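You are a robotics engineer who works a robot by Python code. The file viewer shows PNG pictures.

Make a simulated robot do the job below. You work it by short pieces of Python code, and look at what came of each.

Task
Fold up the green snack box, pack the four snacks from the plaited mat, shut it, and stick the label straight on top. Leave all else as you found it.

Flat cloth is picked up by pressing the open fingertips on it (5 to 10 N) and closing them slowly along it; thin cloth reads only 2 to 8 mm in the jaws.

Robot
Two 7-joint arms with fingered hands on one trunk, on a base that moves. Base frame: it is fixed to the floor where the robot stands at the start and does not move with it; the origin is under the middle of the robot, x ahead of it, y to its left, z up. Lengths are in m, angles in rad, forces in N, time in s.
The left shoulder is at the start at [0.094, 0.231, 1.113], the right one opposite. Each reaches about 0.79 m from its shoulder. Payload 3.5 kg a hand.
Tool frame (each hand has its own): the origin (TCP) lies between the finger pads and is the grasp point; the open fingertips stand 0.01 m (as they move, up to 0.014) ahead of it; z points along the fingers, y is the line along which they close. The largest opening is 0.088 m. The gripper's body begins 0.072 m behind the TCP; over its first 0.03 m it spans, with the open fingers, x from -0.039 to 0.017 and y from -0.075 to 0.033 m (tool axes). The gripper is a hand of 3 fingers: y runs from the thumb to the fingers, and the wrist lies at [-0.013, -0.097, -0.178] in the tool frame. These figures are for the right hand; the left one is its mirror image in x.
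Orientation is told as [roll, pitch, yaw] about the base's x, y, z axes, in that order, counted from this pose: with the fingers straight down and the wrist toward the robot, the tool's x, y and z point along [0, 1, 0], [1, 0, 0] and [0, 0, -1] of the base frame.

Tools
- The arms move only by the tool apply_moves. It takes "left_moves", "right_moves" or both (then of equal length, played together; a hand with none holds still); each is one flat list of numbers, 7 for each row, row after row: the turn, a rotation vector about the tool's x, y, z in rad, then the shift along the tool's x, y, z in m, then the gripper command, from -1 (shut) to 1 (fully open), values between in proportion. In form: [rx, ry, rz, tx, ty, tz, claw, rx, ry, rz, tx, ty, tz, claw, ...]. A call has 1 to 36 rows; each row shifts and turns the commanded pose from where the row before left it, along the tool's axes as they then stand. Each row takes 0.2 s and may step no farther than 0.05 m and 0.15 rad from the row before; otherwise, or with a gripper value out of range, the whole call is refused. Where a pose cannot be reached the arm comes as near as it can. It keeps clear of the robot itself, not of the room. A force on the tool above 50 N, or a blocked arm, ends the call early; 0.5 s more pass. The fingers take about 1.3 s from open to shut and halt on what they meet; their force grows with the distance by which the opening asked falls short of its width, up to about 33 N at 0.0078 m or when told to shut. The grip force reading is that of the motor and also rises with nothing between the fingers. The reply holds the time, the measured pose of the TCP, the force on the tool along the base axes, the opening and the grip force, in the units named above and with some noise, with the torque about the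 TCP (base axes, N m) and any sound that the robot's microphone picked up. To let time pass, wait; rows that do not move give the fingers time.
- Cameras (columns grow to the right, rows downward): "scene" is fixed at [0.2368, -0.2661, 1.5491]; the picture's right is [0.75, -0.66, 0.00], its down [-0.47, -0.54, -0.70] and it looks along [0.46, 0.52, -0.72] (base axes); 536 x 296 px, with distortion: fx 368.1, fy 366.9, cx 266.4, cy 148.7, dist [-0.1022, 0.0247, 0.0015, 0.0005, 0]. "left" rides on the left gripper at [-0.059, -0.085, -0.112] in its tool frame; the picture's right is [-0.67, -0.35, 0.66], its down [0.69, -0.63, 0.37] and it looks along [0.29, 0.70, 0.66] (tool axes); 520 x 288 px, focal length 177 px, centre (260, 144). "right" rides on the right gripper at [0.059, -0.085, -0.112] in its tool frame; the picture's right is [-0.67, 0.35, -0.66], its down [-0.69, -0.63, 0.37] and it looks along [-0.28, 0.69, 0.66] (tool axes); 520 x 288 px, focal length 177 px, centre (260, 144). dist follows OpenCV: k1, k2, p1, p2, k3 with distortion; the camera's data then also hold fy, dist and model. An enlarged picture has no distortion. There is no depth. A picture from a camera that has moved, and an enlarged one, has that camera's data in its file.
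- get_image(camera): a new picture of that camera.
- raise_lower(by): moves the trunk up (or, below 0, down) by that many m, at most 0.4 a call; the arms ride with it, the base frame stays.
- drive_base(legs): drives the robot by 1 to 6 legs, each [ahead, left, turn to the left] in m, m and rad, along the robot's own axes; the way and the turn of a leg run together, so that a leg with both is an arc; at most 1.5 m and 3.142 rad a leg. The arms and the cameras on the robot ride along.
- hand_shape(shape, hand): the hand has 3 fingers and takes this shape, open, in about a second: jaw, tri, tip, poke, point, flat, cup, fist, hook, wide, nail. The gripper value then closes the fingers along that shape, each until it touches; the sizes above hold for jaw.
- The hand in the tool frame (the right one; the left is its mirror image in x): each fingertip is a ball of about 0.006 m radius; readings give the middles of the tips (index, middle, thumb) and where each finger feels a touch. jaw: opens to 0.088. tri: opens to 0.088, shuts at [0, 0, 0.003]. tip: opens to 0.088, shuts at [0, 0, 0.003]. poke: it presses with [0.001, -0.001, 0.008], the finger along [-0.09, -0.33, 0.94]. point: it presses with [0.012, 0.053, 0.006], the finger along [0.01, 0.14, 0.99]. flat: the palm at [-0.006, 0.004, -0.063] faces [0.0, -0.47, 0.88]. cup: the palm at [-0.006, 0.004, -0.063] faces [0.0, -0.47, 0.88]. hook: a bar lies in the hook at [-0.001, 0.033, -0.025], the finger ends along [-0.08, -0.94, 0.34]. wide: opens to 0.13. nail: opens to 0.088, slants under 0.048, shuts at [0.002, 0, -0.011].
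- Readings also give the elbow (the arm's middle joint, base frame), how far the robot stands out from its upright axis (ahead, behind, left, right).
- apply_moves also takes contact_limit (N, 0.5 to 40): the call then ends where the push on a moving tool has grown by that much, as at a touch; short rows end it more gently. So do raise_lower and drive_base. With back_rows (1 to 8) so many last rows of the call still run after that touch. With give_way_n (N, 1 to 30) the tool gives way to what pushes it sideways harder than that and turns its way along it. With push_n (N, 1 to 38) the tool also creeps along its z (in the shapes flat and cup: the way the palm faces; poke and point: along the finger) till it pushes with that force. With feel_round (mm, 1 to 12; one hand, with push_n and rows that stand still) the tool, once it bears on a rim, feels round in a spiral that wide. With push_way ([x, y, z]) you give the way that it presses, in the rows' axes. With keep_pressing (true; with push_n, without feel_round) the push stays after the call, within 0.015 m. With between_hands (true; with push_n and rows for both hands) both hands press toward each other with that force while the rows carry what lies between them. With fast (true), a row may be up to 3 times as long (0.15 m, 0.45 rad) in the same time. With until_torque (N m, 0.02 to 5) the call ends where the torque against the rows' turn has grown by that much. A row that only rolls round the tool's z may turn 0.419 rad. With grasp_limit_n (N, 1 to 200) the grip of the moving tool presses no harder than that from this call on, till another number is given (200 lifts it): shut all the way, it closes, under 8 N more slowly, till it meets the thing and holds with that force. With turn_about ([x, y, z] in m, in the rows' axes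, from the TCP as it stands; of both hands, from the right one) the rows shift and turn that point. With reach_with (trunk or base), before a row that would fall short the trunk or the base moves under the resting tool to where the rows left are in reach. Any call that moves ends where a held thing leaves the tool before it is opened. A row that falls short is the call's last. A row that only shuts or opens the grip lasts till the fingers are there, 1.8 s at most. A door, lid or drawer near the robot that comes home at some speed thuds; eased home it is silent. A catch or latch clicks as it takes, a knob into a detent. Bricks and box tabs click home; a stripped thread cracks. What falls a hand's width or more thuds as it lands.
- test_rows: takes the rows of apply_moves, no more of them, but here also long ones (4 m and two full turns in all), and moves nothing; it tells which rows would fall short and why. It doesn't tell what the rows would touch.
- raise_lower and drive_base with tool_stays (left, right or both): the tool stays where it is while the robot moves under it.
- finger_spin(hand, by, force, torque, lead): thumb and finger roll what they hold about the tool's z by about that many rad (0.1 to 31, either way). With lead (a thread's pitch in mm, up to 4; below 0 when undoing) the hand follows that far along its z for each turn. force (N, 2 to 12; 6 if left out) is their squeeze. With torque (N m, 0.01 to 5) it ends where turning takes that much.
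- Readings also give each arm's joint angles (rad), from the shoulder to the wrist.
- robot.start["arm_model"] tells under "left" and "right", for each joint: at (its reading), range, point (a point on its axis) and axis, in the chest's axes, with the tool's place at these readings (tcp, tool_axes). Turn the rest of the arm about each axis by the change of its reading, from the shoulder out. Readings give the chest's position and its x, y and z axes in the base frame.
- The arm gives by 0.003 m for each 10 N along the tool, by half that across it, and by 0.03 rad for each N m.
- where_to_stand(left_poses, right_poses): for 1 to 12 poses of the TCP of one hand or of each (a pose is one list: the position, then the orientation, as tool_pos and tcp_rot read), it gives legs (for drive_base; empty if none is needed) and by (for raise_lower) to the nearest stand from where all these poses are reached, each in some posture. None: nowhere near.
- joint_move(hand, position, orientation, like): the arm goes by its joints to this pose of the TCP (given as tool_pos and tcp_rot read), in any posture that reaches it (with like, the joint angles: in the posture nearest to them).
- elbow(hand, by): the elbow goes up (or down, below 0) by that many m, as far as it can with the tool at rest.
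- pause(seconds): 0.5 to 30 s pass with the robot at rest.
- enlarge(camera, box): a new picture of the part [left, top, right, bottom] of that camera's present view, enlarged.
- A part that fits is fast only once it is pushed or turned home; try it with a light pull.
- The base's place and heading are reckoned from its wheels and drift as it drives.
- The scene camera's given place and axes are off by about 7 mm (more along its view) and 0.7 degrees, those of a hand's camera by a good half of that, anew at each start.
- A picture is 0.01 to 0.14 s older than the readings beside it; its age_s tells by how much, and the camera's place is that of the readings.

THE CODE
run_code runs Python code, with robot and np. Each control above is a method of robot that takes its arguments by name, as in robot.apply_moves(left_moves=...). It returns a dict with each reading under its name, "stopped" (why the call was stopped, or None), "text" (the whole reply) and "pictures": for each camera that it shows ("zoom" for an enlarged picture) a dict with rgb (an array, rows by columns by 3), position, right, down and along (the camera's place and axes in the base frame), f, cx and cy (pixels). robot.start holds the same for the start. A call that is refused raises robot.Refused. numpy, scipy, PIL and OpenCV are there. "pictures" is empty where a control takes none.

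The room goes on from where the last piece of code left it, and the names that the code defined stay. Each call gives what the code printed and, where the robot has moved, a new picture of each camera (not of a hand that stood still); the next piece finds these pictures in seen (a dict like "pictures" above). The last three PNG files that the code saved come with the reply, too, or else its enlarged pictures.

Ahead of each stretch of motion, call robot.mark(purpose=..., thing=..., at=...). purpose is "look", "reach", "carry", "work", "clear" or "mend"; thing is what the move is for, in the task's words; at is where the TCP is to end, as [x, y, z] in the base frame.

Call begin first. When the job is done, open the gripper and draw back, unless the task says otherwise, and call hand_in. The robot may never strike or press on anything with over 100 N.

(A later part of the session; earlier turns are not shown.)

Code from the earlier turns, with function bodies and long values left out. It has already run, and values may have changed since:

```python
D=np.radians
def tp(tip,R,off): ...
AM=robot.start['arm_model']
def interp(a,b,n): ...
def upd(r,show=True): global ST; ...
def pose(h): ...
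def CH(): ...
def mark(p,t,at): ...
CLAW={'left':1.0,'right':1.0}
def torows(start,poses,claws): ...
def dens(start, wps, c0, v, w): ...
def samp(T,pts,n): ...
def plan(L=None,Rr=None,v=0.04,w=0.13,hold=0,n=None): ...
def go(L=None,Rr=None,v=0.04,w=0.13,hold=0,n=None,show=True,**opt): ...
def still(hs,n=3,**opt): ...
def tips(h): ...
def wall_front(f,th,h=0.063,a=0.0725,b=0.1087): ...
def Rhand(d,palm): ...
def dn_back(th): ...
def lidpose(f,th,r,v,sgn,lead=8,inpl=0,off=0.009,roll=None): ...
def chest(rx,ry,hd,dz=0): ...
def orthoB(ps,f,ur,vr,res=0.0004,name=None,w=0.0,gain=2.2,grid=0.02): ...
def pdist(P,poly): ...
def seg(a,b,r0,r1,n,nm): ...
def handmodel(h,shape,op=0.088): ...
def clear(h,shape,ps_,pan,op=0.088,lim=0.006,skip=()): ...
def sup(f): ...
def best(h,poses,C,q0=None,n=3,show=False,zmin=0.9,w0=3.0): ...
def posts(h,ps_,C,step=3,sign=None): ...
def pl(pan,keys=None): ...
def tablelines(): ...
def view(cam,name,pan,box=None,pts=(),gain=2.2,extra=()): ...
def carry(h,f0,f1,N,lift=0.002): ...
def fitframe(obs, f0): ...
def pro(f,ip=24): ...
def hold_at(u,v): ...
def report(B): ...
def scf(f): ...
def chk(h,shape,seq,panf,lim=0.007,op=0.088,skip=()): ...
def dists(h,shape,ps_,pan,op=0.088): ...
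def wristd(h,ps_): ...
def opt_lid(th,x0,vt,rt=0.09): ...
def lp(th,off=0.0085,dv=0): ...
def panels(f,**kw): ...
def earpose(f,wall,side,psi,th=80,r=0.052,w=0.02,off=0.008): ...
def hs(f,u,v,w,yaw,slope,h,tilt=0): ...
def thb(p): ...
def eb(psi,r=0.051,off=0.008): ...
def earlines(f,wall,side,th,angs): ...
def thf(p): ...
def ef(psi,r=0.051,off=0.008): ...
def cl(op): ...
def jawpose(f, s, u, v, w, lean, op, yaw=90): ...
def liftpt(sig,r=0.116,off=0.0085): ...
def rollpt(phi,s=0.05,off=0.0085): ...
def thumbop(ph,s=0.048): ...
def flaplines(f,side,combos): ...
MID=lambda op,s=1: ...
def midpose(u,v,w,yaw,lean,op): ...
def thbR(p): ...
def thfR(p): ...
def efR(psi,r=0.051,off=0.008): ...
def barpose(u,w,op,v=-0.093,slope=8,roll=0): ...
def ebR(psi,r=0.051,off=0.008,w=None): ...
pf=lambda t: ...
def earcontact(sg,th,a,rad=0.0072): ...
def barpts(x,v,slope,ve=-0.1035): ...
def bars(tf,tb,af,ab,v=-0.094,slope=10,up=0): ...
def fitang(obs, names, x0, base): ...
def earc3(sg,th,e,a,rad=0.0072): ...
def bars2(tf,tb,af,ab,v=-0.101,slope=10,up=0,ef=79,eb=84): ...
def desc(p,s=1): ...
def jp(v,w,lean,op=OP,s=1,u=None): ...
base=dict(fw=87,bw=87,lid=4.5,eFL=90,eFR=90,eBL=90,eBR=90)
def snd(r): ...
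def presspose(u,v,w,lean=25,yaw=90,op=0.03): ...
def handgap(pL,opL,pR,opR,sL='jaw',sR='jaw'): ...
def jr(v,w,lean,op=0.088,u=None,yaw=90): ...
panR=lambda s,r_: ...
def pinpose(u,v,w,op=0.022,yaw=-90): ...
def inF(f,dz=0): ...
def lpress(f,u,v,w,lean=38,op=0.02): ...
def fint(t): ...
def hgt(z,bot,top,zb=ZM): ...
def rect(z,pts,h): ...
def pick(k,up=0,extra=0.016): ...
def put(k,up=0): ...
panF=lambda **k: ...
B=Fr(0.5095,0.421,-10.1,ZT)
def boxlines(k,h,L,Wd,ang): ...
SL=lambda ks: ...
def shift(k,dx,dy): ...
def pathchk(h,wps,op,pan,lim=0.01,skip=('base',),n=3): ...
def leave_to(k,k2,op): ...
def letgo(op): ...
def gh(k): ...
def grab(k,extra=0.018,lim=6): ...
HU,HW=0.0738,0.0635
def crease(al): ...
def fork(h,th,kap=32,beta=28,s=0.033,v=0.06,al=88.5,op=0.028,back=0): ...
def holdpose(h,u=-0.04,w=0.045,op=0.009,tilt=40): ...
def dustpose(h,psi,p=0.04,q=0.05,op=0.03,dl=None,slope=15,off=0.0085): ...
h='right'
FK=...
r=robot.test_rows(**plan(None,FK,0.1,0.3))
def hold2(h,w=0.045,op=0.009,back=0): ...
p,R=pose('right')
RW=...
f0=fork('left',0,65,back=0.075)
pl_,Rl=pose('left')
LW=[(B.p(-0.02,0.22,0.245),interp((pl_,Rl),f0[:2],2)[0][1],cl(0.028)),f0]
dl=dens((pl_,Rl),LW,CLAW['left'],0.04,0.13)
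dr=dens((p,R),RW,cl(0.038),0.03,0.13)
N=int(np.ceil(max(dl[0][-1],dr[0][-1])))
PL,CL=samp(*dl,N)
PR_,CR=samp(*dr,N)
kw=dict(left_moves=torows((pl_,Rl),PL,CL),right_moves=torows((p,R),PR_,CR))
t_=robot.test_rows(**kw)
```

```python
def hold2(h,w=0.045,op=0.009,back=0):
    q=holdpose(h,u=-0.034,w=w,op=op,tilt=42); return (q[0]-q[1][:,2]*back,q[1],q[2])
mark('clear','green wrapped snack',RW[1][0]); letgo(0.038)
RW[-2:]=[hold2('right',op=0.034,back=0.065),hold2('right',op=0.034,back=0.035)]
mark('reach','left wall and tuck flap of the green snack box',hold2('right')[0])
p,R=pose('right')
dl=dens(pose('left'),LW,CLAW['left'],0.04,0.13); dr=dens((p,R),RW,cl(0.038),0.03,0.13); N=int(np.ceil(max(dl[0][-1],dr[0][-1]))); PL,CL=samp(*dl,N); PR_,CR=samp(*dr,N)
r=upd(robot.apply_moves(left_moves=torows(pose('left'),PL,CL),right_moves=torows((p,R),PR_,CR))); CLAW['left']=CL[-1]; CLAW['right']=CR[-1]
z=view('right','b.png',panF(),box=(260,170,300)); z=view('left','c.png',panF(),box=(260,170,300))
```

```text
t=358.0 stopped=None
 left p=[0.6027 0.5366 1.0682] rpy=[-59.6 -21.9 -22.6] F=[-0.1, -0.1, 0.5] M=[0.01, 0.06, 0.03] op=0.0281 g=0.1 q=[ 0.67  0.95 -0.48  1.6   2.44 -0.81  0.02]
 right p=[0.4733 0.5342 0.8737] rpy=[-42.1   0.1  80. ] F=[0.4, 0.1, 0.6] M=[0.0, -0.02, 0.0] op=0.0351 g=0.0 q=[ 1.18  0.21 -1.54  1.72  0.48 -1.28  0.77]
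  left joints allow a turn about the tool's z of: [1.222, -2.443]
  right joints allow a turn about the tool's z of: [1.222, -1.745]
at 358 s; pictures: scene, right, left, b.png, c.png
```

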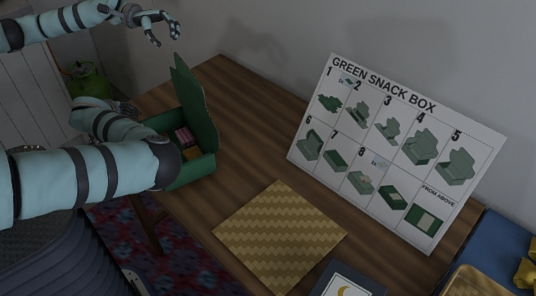

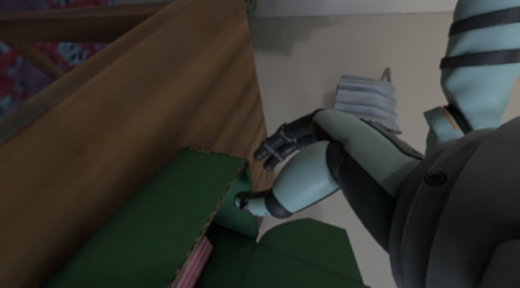

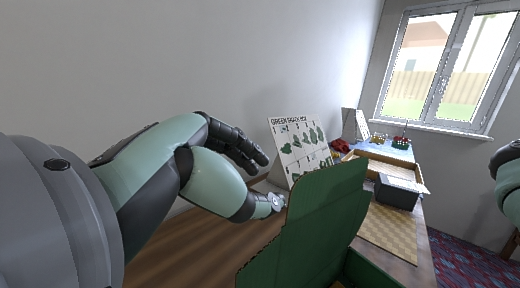

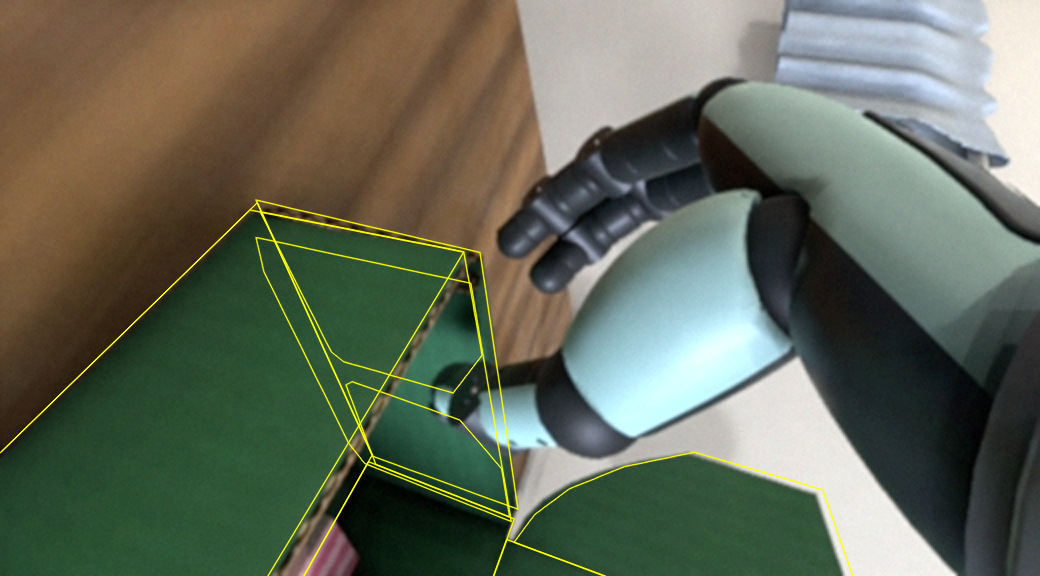

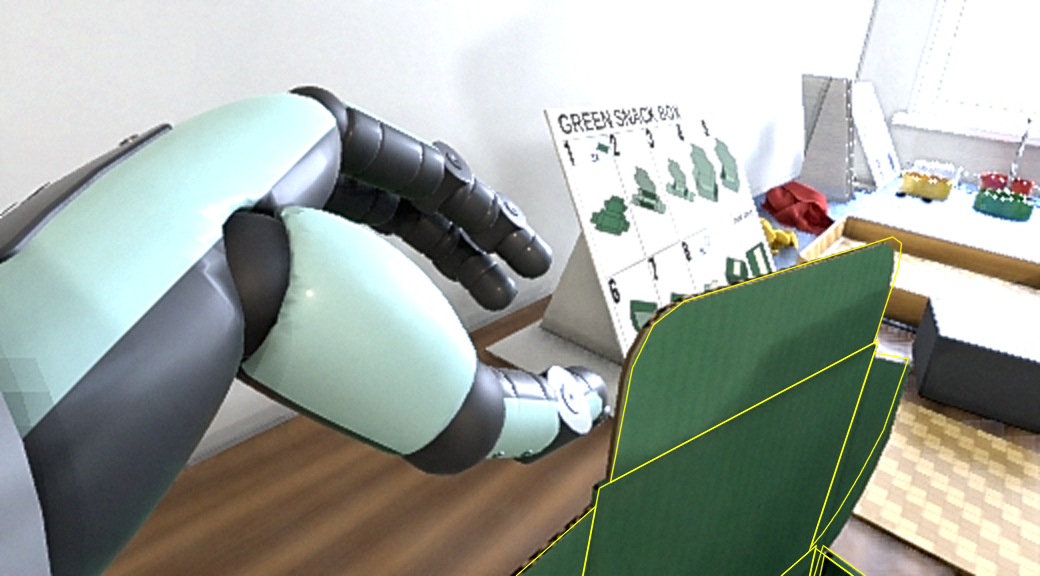

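```python
r=go([fork('left',0,62,back=0.03),fork('left',0,52)],[hold2('right',op=0.034)],v=0.018,show=False); print(r['stopped'],r['right_contact_force'],r['left_contact_force'])
c=cl(0.001); r=upd(robot.apply_moves(right_moves=[0,0,0,0,0,0,c],grasp_limit_n=22),False); CLAW['right']=c
r=still(['right'],4,push_n=12,push_way=list(pose('right')[1].T@[0,0,-1.]),keep_pressing=True)
print(np.round(B.inv(tips('right')),4),np.round(B.inv(tips('left')),4))
z=view('left','c.png',panF(),box=(260,170,300))
```

```text
None [-0.5, 0.6, 0.7] [0.9, 0.5, -0.2]
t=362.3 stopped=None
 left p=[0.5908 0.4679 1.0339] rpy=[-55.7 -32.8 -30.3] F=[-0.3, 0.2, 0.0] M=[0.0, -0.01, 0.0] op=0.0281 g=0.0 q=[ 0.65  0.71 -0.48  1.54  2.39 -0.82 -0.27]
 right p=[0.494  0.5317 0.8459] rpy=[-42.3   0.   79.9] F=[0.8, -0.1, 12.1] M=[0.01, -0.06, -0.05] op=0.0033 g=22.0 q=[ 1.17  0.2  -1.57  1.59  0.4  -1.13  0.75]
  left_mean force: [0.02, 0.0, 0.14]
  right_mean force: [0.59, -0.39, 8.45]
  right_still pressing with: 12
  right_touch: [[0.0053, 0.0024, 0.0039], [-0.007, 0.0017, 0.0028], [-0.0013, -0.0082, 0.0023]]
  right joints allow a turn about the tool's z of: [1.222, -1.745]
[[-0.0361  0.1119  0.0377]
 [-0.0283  0.1112  0.0457]
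 [-0.0327  0.0948  0.0421]] [[0.0844 0.0489 0.244 ]
 [0.0933 0.0555 0.2343]
 [0.0549 0.0648 0.2195]]
at 362 s; pictures: scene, right, left, c.png
```

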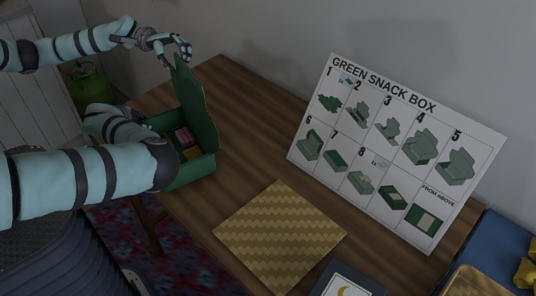

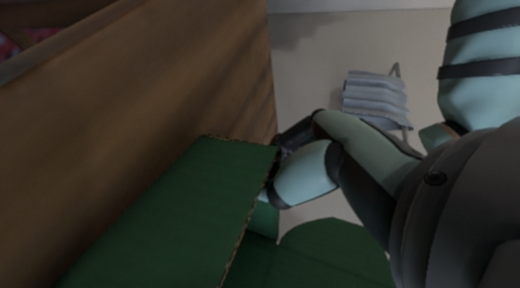

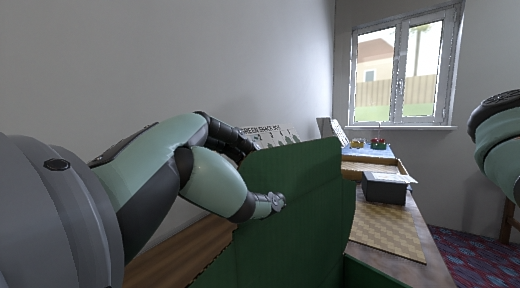

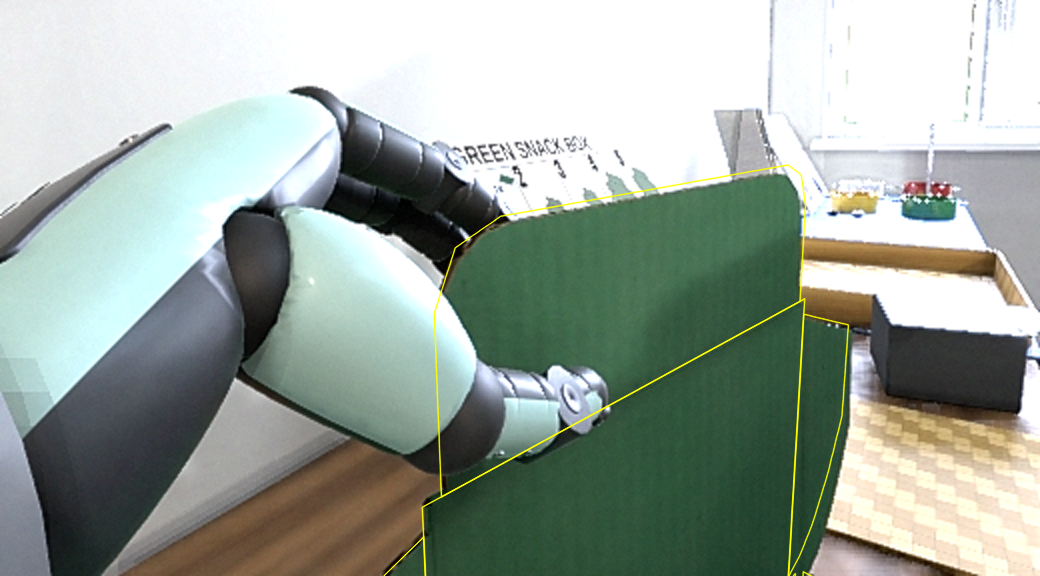

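```python
FK=[fork('left',0,32,s=0.031)]+[fork('left',t_,32-11*min(1,t_/15),s=0.031) for t_ in(8,15,30,45,60,75,90)]
mark('work','tuck flap of the green snack box',FK[-1][0])
r=go(FK,None,v=0.02,w=0.11,contact_limit=10)
print(np.round(B.inv(tips('left')),4))
z=view('left','c.png',panF(tuck=88)); z=view('scene','a.png',panels(scf(B),**{**base,**dict(sL=90,rL=180,sR=90,rR=180,tuck=88)}),box=(170,100,200))
```

```text
t=366.8 stopped=None
 left p=[0.5584 0.4771 1.0038] rpy=[  90.5  -21.7 -162.4] F=[0.4, 1.7, -4.0] M=[-0.13, 0.38, -0.06] op=0.028 g=0.0 q=[ 0.64  0.24  0.08  1.12  2.83 -2.22 -1.88]
 right p=[0.495  0.5308 0.8466] rpy=[-42.3   0.1  80. ] F=[1.0, -2.1, 13.6] M=[-0.08, 0.0, 0.02] op=0.0039 g=21.5 q=[ 1.17  0.2  -1.58  1.59  0.4  -1.13  0.75]
  left_touch: [[-0.0086, 0.0188, 0.0036], None, [0.0031, -0.0193, 0.0027]]
  right_still pressing with: 12
  right_touch: [[0.005, 0.0012, 0.003], [-0.0058, 0.002, 0.0035], [0.0012, -0.0076, 0.0019]]
  left joints allow a turn about the tool's z of: [1.745, -5.236]
[[0.022  0.0505 0.2038]
 [0.0263 0.0542 0.2174]
 [0.0575 0.0702 0.192 ]]
at 367 s; pictures: scene, left, c.png, a.png
```

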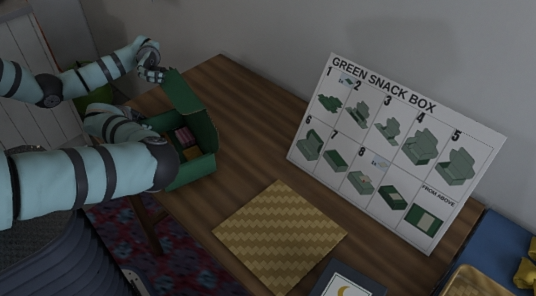

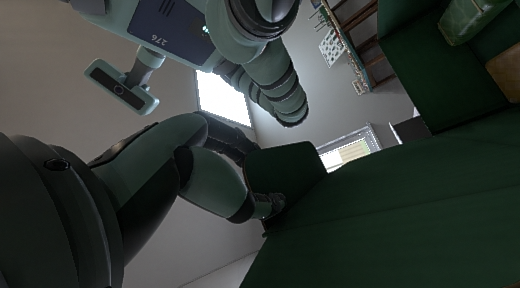

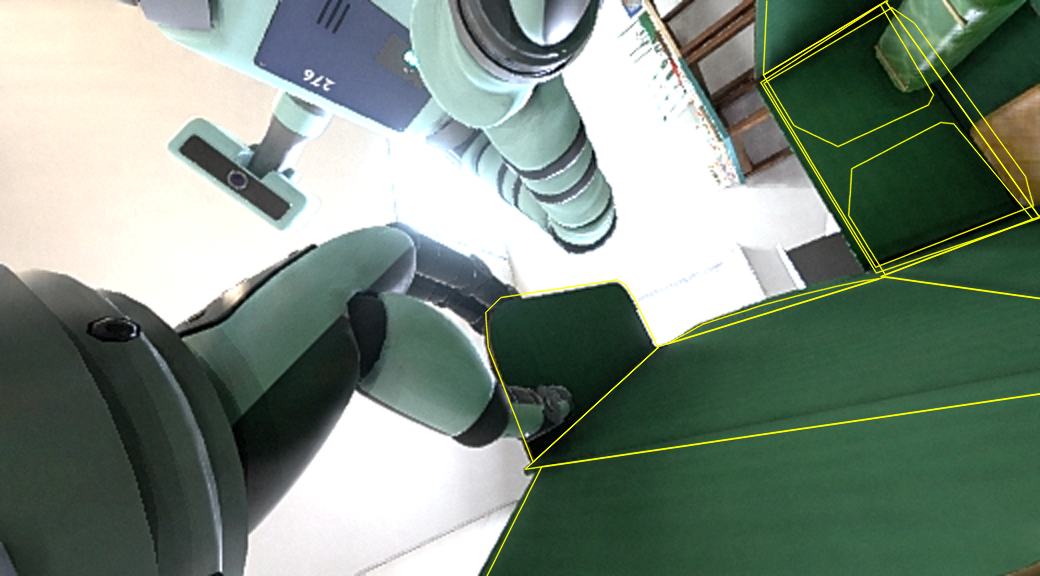

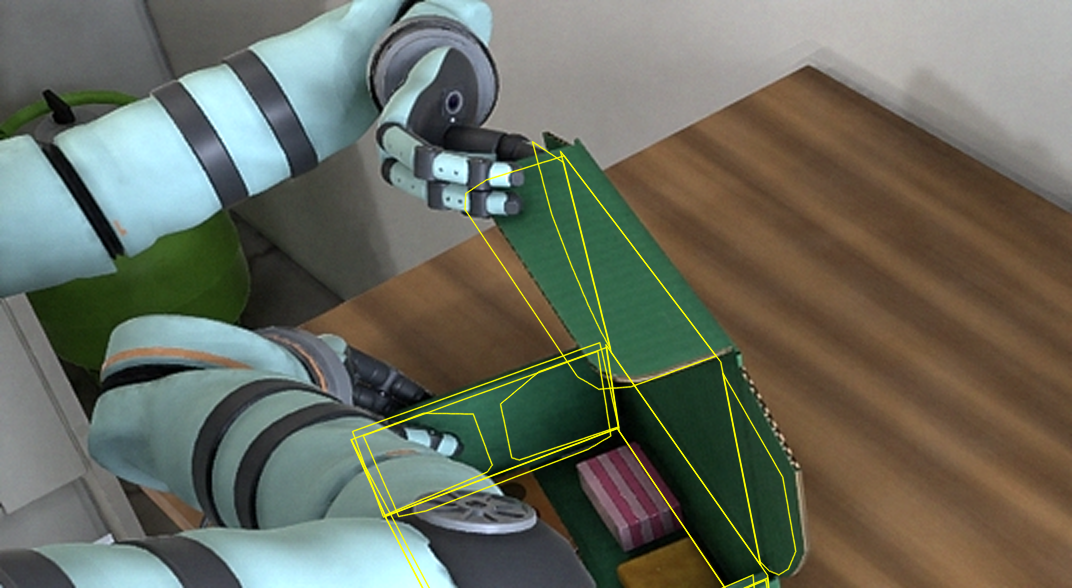

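```python
def dp(h,a,p=0.04,q=0.052,off=0.0105): return dustpose(h,a,p=p,q=q,dl=np.interp(a,[0,60,150],[0,0,-14]),slope=25,off=off)
LW=[fork('left',70,30,s=0.031),fork('left',50,42,s=0.031),fork('left',42,48,back=0.05,s=0.031),dp('left',0,p=0.10,q=0.10,off=0.018),dp('left',0,p=0.07,q=0.056,off=0.018),dp('left',0,off=0.016)]
pathchk('left',LW[2:],0.03,panF(tuck=52),lim=0.008)
DS=[dp('left',a) for a in(10,30,50,70,90,110,130,145)]
r=robot.test_rows(**plan(LW+DS,None,0.1,0.3)); print(r['text'])
```

```text
[0.037 0.078 0.214] midtip-tuck:-2 idxtip-tuck:-1 mid-tuck:0 idx-tuck:2 thumbtip-tuck:4
   [0.036 0.092 0.227] idxtip-tuck:3 thumbtip-tuck:4
   [0.067 0.139 0.119] midtip-dustL:8
every row is in reach
left fingertips at the last pose, as now bent (base frame): [[0.564, 0.48, 0.925], [0.563, 0.487, 0.912], [0.521, 0.48, 0.921]]
at 367 s; pictures: scene
```

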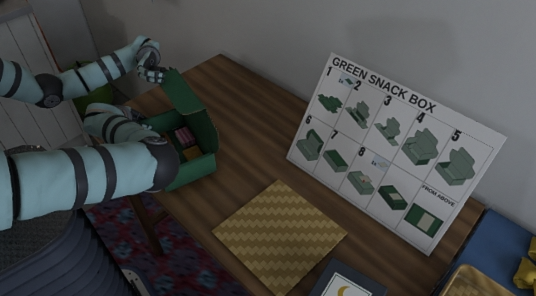

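```python
LW[1]=fork('left',54,44,s=0.031); LW[2]=fork('left',52,48,back=0.055,s=0.031)
mark('clear','tuck flap of the green snack box',LW[2][0])
r=go(LW[:3],None,v=0.03,w=0.13,show=False); print(r['stopped'])
mark('reach','left dust flap of the green snack box',LW[-1][0])
r=go(LW[3:],None,v=0.03,w=0.13)
print(np.round(B.inv(tips('left')),4))
z=view('left','c.png',panF(tuck=52)); z=view('right','b.png',panF(tuck=52),box=(300,220,240))
```

```text
None
t=373.5 stopped=None
 left p=[0.5994 0.5483 0.9212] rpy=[-65.   -0.1 -10.5] F=[0.5, 0.4, -0.9] M=[0.02, -0.01, -0.01] op=0.0305 g=0.0 q=[ 0.5   0.78 -0.49  1.44  2.16 -0.79  0.29]
 right p=[0.4935 0.5319 0.8443] rpy=[-42.2   0.1  79.9] F=[-0.4, -1.6, 12.6] M=[-0.04, -0.06, 0.01] op=0.0029 g=21.5 q=[ 1.17  0.2  -1.58  1.59  0.4  -1.13  0.75]
  right_still pressing with: 12
  right_touch: [[0.0039, 0.0018, 0.0036], [-0.0088, 0.0025, 0.0032], [-0.0009, -0.0078, 0.0024]]
  left joints allow a turn about the tool's z of: [1.222, -2.269]
[[0.0876 0.1356 0.1217]
 [0.087  0.1419 0.1095]
 [0.0437 0.1393 0.1174]]
at 373 s; pictures: scene, left, c.png, b.png
```

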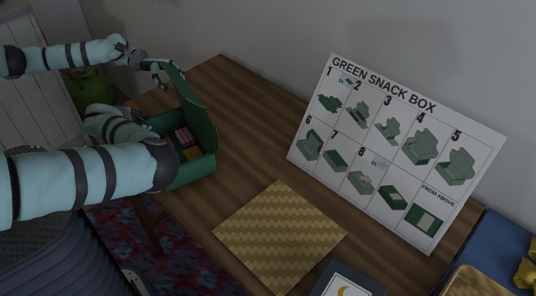

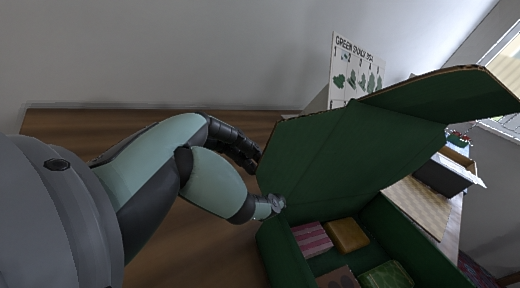

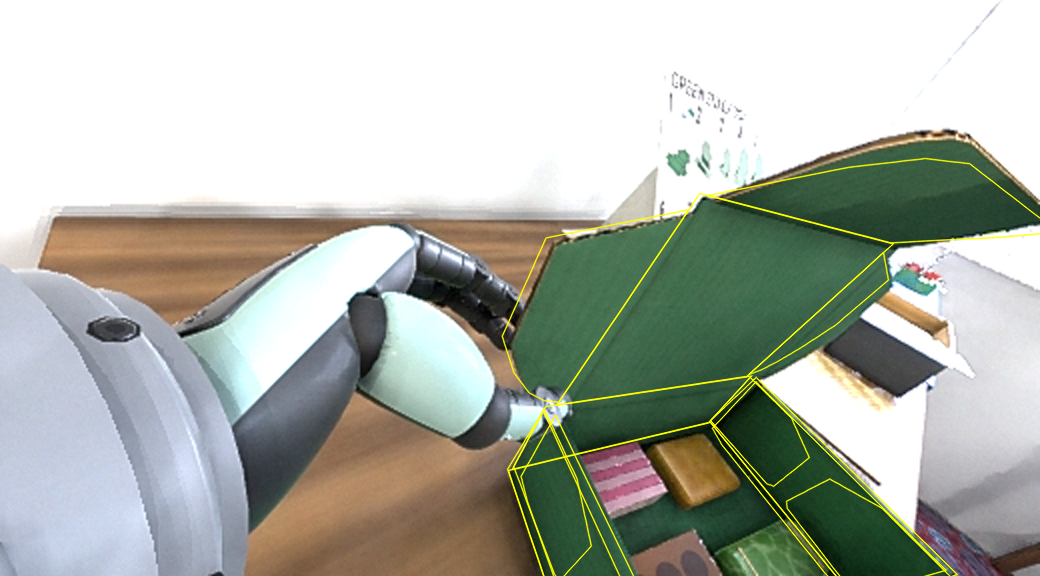

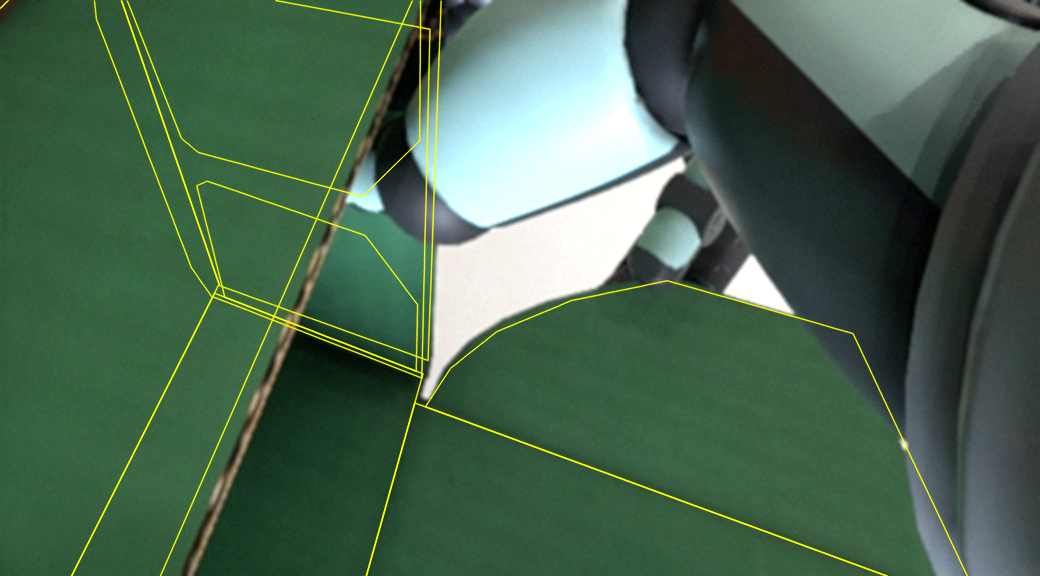

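```python
DS=[dp('left',a,p=0.043,q=0.046,off=0.0095) for a in(0,15,30,50,70,90,110,130,146)]
mark('work','left dust flap of the green snack box',DS[-1][0])
r=go(DS[:5],None,v=0.009,contact_limit=8)
z=view('left','c.png',panF(tuck=46,dL=70))
```

```text
t=376.4 stopped=None
 left p=[0.5481 0.5381 0.915 ] rpy=[-64.9   0.1  -8.3] F=[2.5, 2.2, 0.8] M=[0.01, 0.02, 0.13] op=0.0313 g=0.0 q=[ 0.37  0.88 -0.55  1.69  2.01 -0.57  0.38]
 right p=[0.4935 0.532  0.8443] rpy=[-42.2   0.1  79.9] F=[0.6, -1.5, 12.3] M=[-0.04, 0.02, -0.02] op=0.0029 g=22.2 q=[ 1.17  0.2  -1.58  1.59  0.4  -1.13  0.75]
  left_touch: [[-0.008, 0.0219, 0.01], None, None]
  right_still pressing with: 12
  right_touch: [[0.0041, 0.0021, 0.0023], [-0.0099, 0.0019, 0.0029], [-0.0015, -0.008, 0.0017]]
  left joints allow a turn about the tool's z of: [1.571, -2.443]
at 376 s; pictures: scene, left, c.png
```

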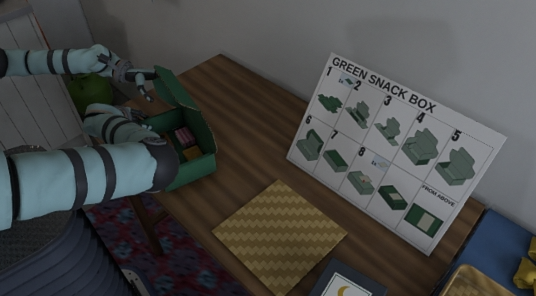

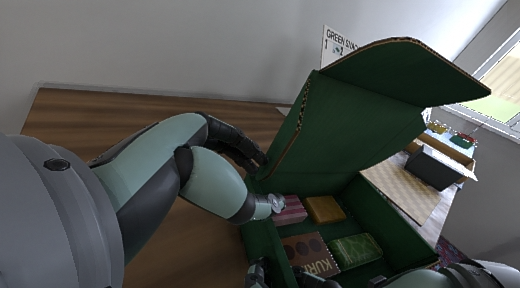

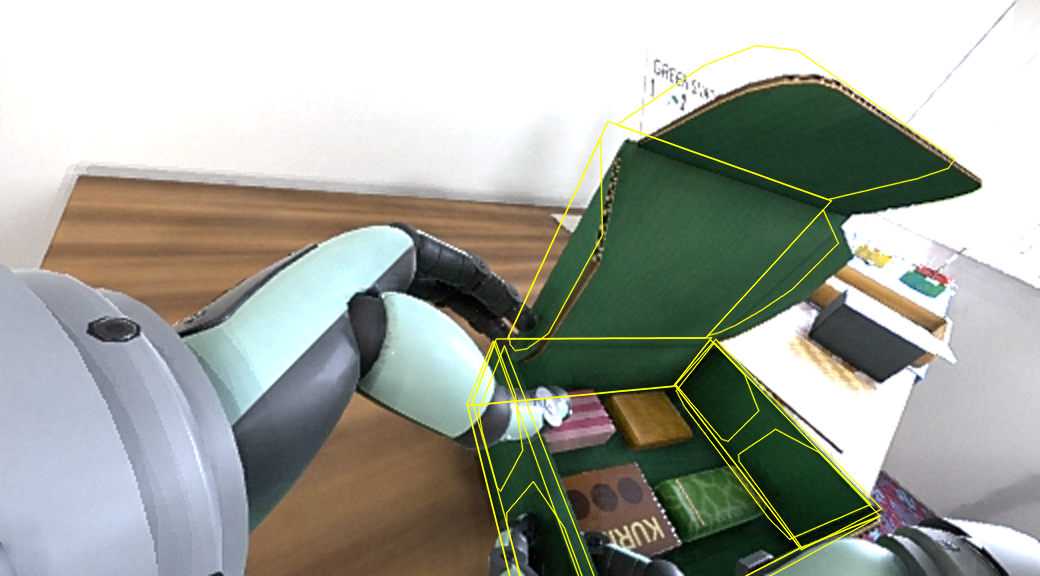

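```python
DS2=[dp('left',a,p=p_,q=0.047,off=0.0095) for a,p_ in((90,0.047),(110,0.046),(130,0.044),(146,0.043))]
r=go(DS2,None,v=0.009,contact_limit=8)
print(np.round(B.inv(tips('left')),4))
z=view('left','c.png',panF(tuck=46,dL=145))
```

```text
t=379.6 stopped=None
 left p=[0.537  0.4797 0.9156] rpy=[-65.2   0.1   2.9] F=[-1.0, 0.3, 0.4] M=[-0.03, -0.03, 0.04] op=0.0311 g=0.0 q=[ 0.3   0.73 -0.56  1.88  1.01 -0.47  1.25]
 right p=[0.4934 0.532  0.8442] rpy=[-42.2   0.1  79.9] F=[0.6, -2.0, 11.7] M=[-0.05, 0.0, 0.01] op=0.0029 g=22.6 q=[ 1.17  0.2  -1.58  1.58  0.4  -1.13  0.75]
  left_touch: [[-0.0077, 0.0216, 0.01], None, None]
  right_still pressing with: 12
  right_touch: [[0.0038, 0.0014, 0.0038], [-0.0098, 0.0023, 0.0031], [-0.0005, -0.0082, 0.0016]]
  left joints allow a turn about the tool's z of: [6.283, -1.571]
[[ 0.0389  0.0623  0.116 ]
 [ 0.0368  0.0681  0.1038]
 [-0.0047  0.0557  0.1119]]
at 380 s; pictures: scene, left, c.png
```

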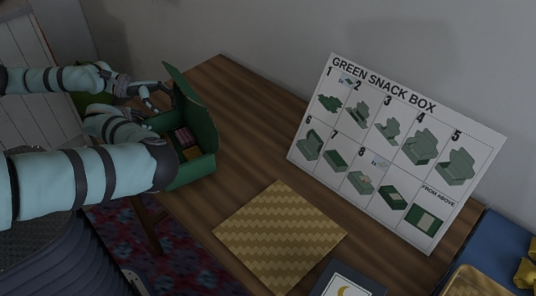

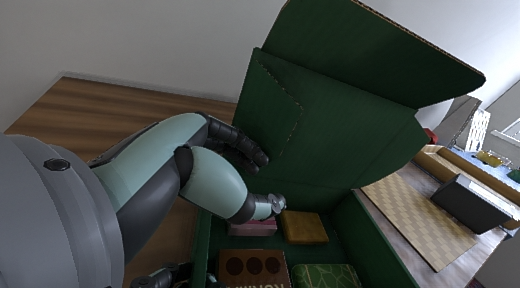

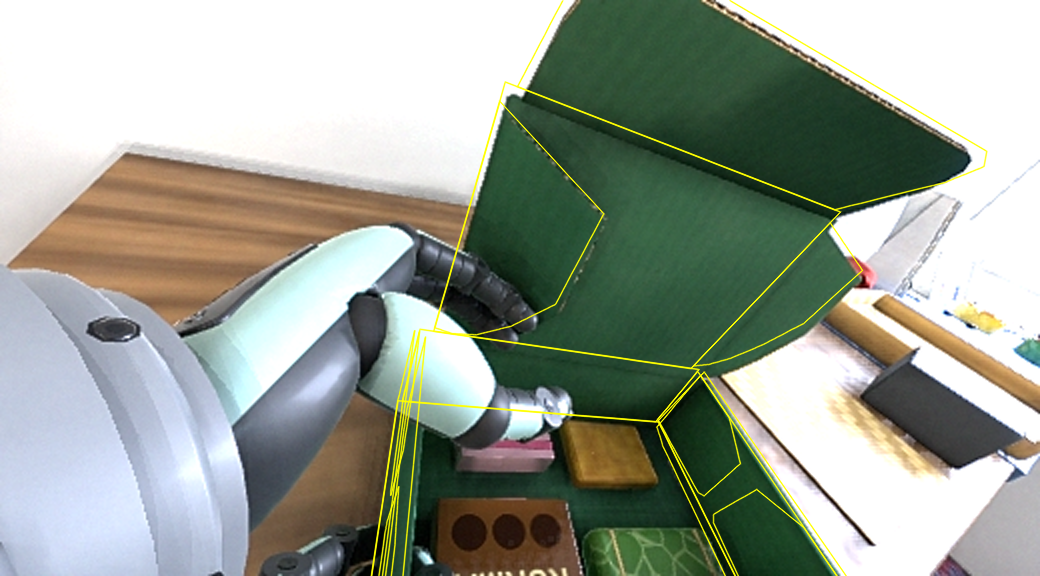

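```python
q=dustpose('left',153,p=0.043,q=0.047,dl=-19,slope=25,off=0.0095)
print(clear('left','jaw',q,panF(tuck=46,dL=153),0.03,lim=0.006),handgap(q,0.03,pose('right'),0.009))
r=go([q],None,n=2,hold=9,show=False); print(r['stopped'],r['left_contact_force'])
LW=[dp('left',a,p=0.045,q=0.05,off=0.011) for a in(130,105,85)]+[dp('left',75,p=0.05,q=0.055,off=0.03)]
mark('clear','left dust flap of the green snack box',LW[-1][0])
r=go(LW,None,v=0.02)
z=view('left','c.png',panF(tuck=46,dL=85)); z=view('scene','a.png',panels(scf(B),**{**base,**dict(sL=90,rL=180,sR=90,rR=180,tuck=46,dL=85)}),box=(180,100,130))
```

```text
idxtip-dustL:-1 idx-dustL:2 midtip-dustL:4 cuff-palm 0
None [-0.9, 1.5, 0.0]
t=383.8 stopped=None
 left p=[0.5438 0.5571 0.9256] rpy=[-64.8   0.1  -7.3] F=[-1.1, 0.7, -0.4] M=[0.01, 0.03, 0.03] op=0.0307 g=0.0 q=[ 0.36  0.98 -0.57  1.73  2.11 -0.52  0.33]
 right p=[0.4944 0.5309 0.8443] rpy=[-42.2  -0.1  80. ] F=[-0.1, -1.9, 10.6] M=[-0.02, -0.03, 0.01] op=0.0026 g=21.8 q=[ 1.17  0.2  -1.58  1.59  0.4  -1.13  0.75]
  right_still pressing with: 12
  right_touch: [[0.0055, 0.0023, 0.0024], [-0.01, 0.0014, 0.0035], [-0.0019, -0.0067, 0.0025]]
  left joints allow a turn about the tool's z of: [1.571, -2.269]
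at 384 s; pictures: scene, left, c.png, a.png
```

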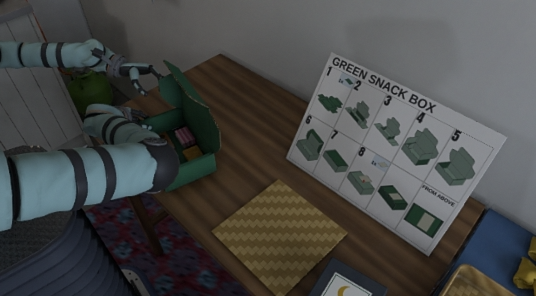

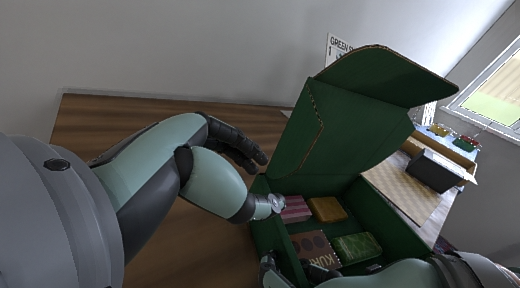

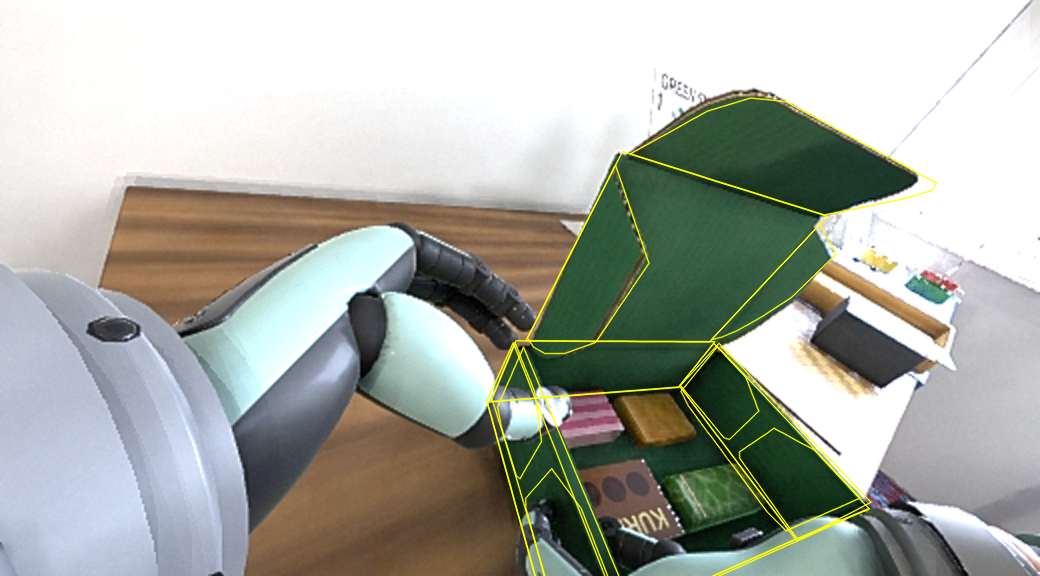

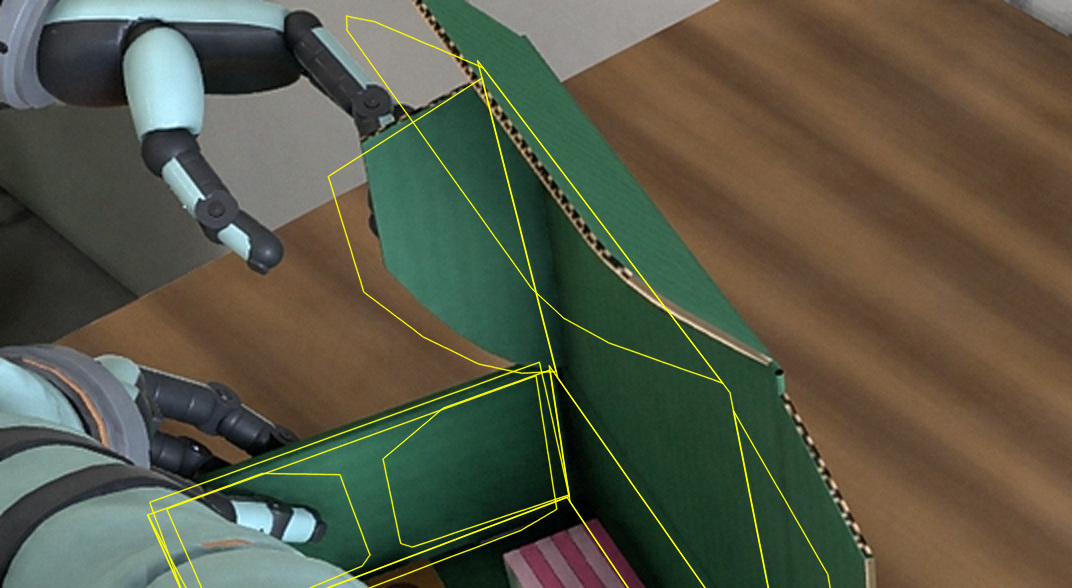

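```python
def dp(h,a,p=0.043,q=0.046,off=0.0105): return dustpose(h,a,p=p,q=q,dl=np.interp(a,[0,60,153],[0,0,-16]),slope=31,off=off)
def both(LW,RW,v=0.04,w=0.13,lagL=0,lagR=0,opL=0.03,opR=0.03,pan=None,lim=0.008):
    dl=dens(pose('left'),LW,CLAW['left'],v,w); dr=dens(pose('right'),RW,CLAW['right'],v,w)
    nl=int(np.ceil(dl[0][-1])); nr=int(np.ceil(dr[0][-1])); N=max(nl+lagL,nr+lagR)
    PL,CL=samp(*dl,N-lagL); PR_,CR=samp(*dr,N-lagR)
    PL=[pose('left')]*lagL+list(PL); CL=[CLAW['left']]*lagL+list(CL); PR_=[pose('right')]*lagR+list(PR_); CR=[CLAW['right']]*lagR+list(CR)
    if pan is not None:
        for i,(a1,b1,ca,cb) in enumerate(zip(PL,PR_,CL,CR)):
            f=lambda s:' '.join(w_ for w_ in s.split())
            print(i,handgap(a1,(ca+1)*.044,b1,(cb+1)*.044),'|',f(clear('left','jaw',a1,pan,(ca+1)*.044,lim=lim)),'|',f(clear('right','jaw',b1,pan,(cb+1)*.044,lim=lim)))
    kw=dict(left_moves=torows(pose('left'),PL,CL),right_moves=torows(pose('right'),PR_,CR))
    print(robot.test_rows(**kw)['text'].split('\n')[0]); return kw
def run(kw,**opt):
    r=upd(robot.apply_moves(**kw,**opt))
    for a,b in kw.items(): CLAW[a[:-6]]=b[-1]
    return r
CLAW['right']=cl(0.034)
q0=dp('right',0,p=0.10,q=0.07,off=0.022); h0=hold2('right',op=0.034,back=0.06)
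RW=[h0,(B.p(-0.06,-0.06,0.125),interp(h0[:2],q0[:2],3)[0][1],cl(0.03)),(B.p(-0.02,-0.19,0.135),interp(h0[:2],q0[:2],3)[1][1],cl(0.03)),q0,dp('right',0,p=0.07,q=0.05,off=0.022),dp('right',0,off=0.019)]
h1=hold2('left',op=0.034,back=0.065); pl_,Rl=pose('left')
LW=[(B.p(-0.02,0.14,0.13),interp((pl_,Rl),h1[:2],4)[0][1],cl(0.03)),(B.p(-0.07,0.03,0.125),interp((pl_,Rl),h1[:2],4)[2][1],cl(0.034)),h1,hold2('left',op=0.034,back=0.0)]
kw=both(LW,RW,lagL=4,pan=panF(lid=1,tuck=46,dL=85))
for a in(90,120,145,153): q=dp('right',a); print(a,handgap(hold2('left'),0.009,q,0.03),clear('right','jaw',q,panF(tuck=46,dL=85,dR=a),0.03,lim=0.005))
CLAW['right']=cl(0.001)
```

```text
0 thumbtip-mid 46 |  | 
1 thumbtip-midtip 48 |  | 
2 thumbtip-midtip 52 |  | 
3 thumbtip-mid 64 |  | 
4 thumbtip-mid 80 |  | 
5 thumbtip-idx 102 |  | 
6 thumbtip-idx 125 |  | 
7 idxtip-idx 146 |  | 
8 idxtip-idx 159 |  | 
9 idxtip-idx 163 |  | 
10 idxtip-idx 169 |  | 
11 idxtip-idxtip 176 |  | 
12 idxtip-idxtip 184 |  | 
13 idx-idxtip 191 |  | 
14 idx-idxtip 199 |  | 
15 idx-idxtip 198 |  | 
16 idx-idxtip 195 |  | 
17 idx-thumbtip 189 |  | 
18 mid-thumbtip 166 |  | 
19 mid-thumbtip 147 |  | 
20 mid-thumbtip 136 |  | 
21 midtip-thumbtip 133 |  | 
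22 midtip-thumbtip 106 |  | 
23 midtip-thumbtip 85 | thumb-front:8 | idxtip-dustR:8
every row is in reach
90 mid-thumb 38 idxtip-dustR:-1
120 mid-cuff 25 idxtip-dustR:-1
145 palm-cuff 10 idxtip-dustR:-0 idx-dustR:3
153 palm-cuff 8 idxtip-dustR:-0 idx-dustR:2
at 384 s; pictures: scene
```

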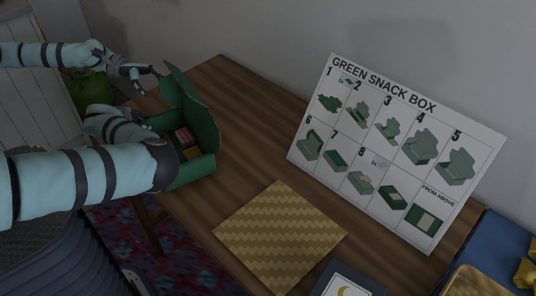

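```python
mark('reach','right dust flap and right wall of the green snack box',RW[-1][0])
p,R=pose('right'); r=go(None,[(p+[0,0,0.004],R,cl(0.034))],n=2,show=False); print(r['stopped'],r['right_opening'])
kw=both(LW,RW,lagL=4); r=run(kw)
if not r['stopped']:
    c=cl(0.001); r=upd(robot.apply_moves(left_moves=[0,0,0,0,0,0,c],grasp_limit_n=22),False); CLAW['left']=c
    r=still(['left'],4,push_n=12,push_way=list(pose('left')[1].T@[0,0,-1.]),keep_pressing=True)
print(np.round(B.inv(tips('right')),4),np.round(B.inv(tips('left')),4))
z=view('right','c.png',panF(lid=1,tuck=46,dL=85))
```

```text
None 0.011
every row is in reach
t=391.2 stopped=None
 left p=[0.4548 0.3262 0.8494] rpy=[  42.2    0.1 -100.3] F=[0.2, 0.8, -0.8] M=[-0.04, -0.02, 0.02] op=0.0329 g=0.0 q=[ 0.61  0.42 -1.09  1.91  0.55 -0.99 -0.25]
 right p=[0.5551 0.2675 0.9139] rpy=[ 59.2  -0.2 -10.2] F=[-0.5, -0.2, 0.4] M=[0.03, 0.03, -0.03] op=0.0298 g=0.1 q=[ 0.52  0.94 -0.82  1.85  0.68 -0.37  1.72]
  left joints allow a turn about the tool's z of: [4.712, -0.873]
  right joints allow a turn about the tool's z of: [2.269, -6.283]
t=394.0 stopped=None
 left p=[0.4551 0.3242 0.8479] rpy=[  42.5    0.1 -100.4] F=[-0.1, 0.9, 11.9] M=[-0.02, -0.04, -0.04] op=0.0073 g=21.8 q=[ 0.61  0.42 -1.09  1.9   0.53 -0.97 -0.26]
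 right p=[0.5548 0.268  0.914 ] rpy=[ 59.2  -0.2 -10.2] F=[0.1, 0.7, 0.2] M=[-0.02, -0.03, -0.02] op=0.0298 g=0.0 q=[ 0.52  0.93 -0.82  1.84  0.68 -0.37  1.72]
  left_mean force: [0.07, 0.76, 7.6]
  left_still pressing with: 12
  left_touch: [[-0.0032, 0.0044, 0.0013], [0.0107, 0.004, 0.0033], [0.0015, -0.0052, 0.0015]]
  right_mean force: [0.09, -0.08, -0.01]
  left joints allow a turn about the tool's z of: [3.491, -0.873]
[[ 0.0916 -0.1373  0.1146]
 [ 0.0923 -0.1436  0.1011]
 [ 0.0496 -0.1404  0.1102]] [[-0.0371 -0.1124  0.0418]
 [-0.0266 -0.1133  0.0505]
 [-0.0342 -0.0954  0.0454]]
at 394 s; pictures: scene, right, left, c.png
```

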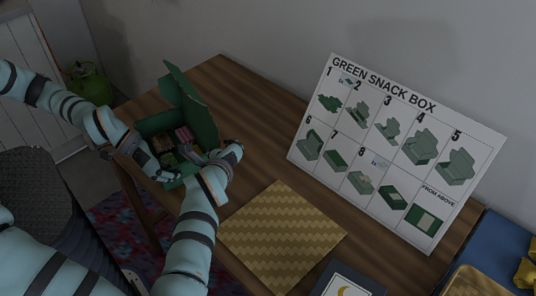

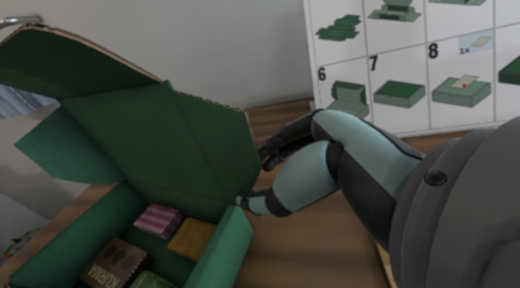

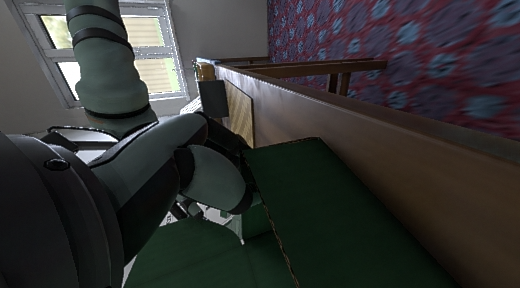

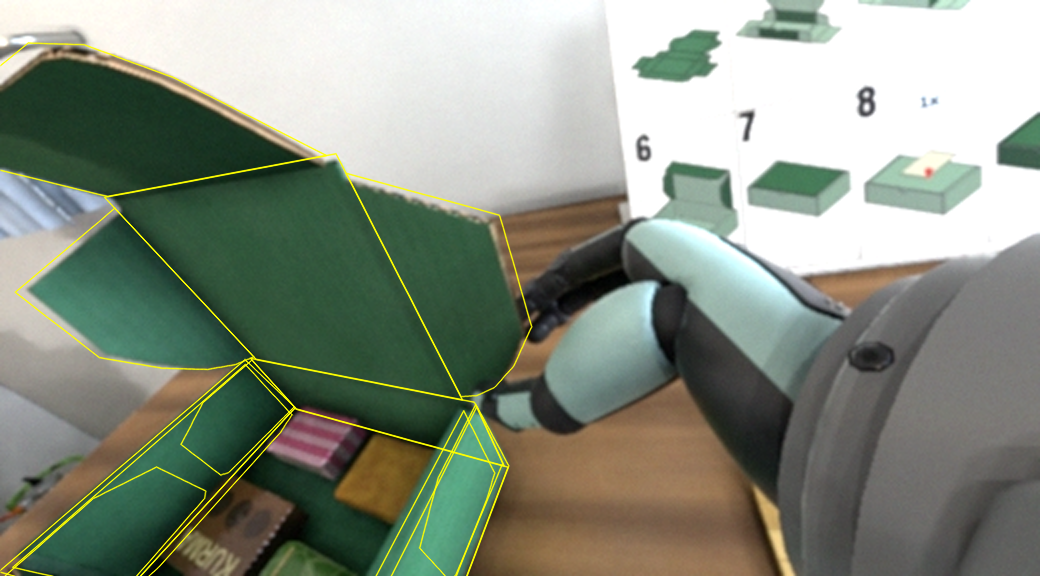

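```python
DS=[dp('right',a,p=0.043,q=0.046,off=0.0095) for a in(0,15,30,50,70)]
mark('work','right dust flap of the green snack box',dp('right',153)[0])
r=go(None,DS,v=0.009,contact_limit=8)
z=view('right','c.png',panF(lid=8,tuck=46,dL=85,dR=70))
```

```text
t=397.0 stopped=None
 left p=[0.4552 0.3238 0.8477] rpy=[  42.5    0.2 -100.4] F=[1.9, 0.3, 10.8] M=[0.01, -0.03, -0.07] op=0.0081 g=22.2 q=[ 0.61  0.42 -1.09  1.9   0.53 -0.97 -0.25]
 right p=[0.5016 0.2956 0.9165] rpy=[ 59.    0.2 -12.3] F=[1.7, -3.0, -0.4] M=[-0.04, 0.01, -0.1] op=0.0301 g=0.1 q=[ 0.32  0.84 -0.7   2.06  0.51 -0.6   1.85]
  left_still pressing with: 12
  left_touch: [[-0.0027, 0.0037, 0.002], [0.0112, 0.0039, 0.0031], [0.0008, -0.0058, 0.0008]]
  right_touch: [[0.008, 0.0219, 0.0104], None, None]
  right joints allow a turn about the tool's z of: [1.222, -5.585]
at 397 s; pictures: scene, right, c.png
```

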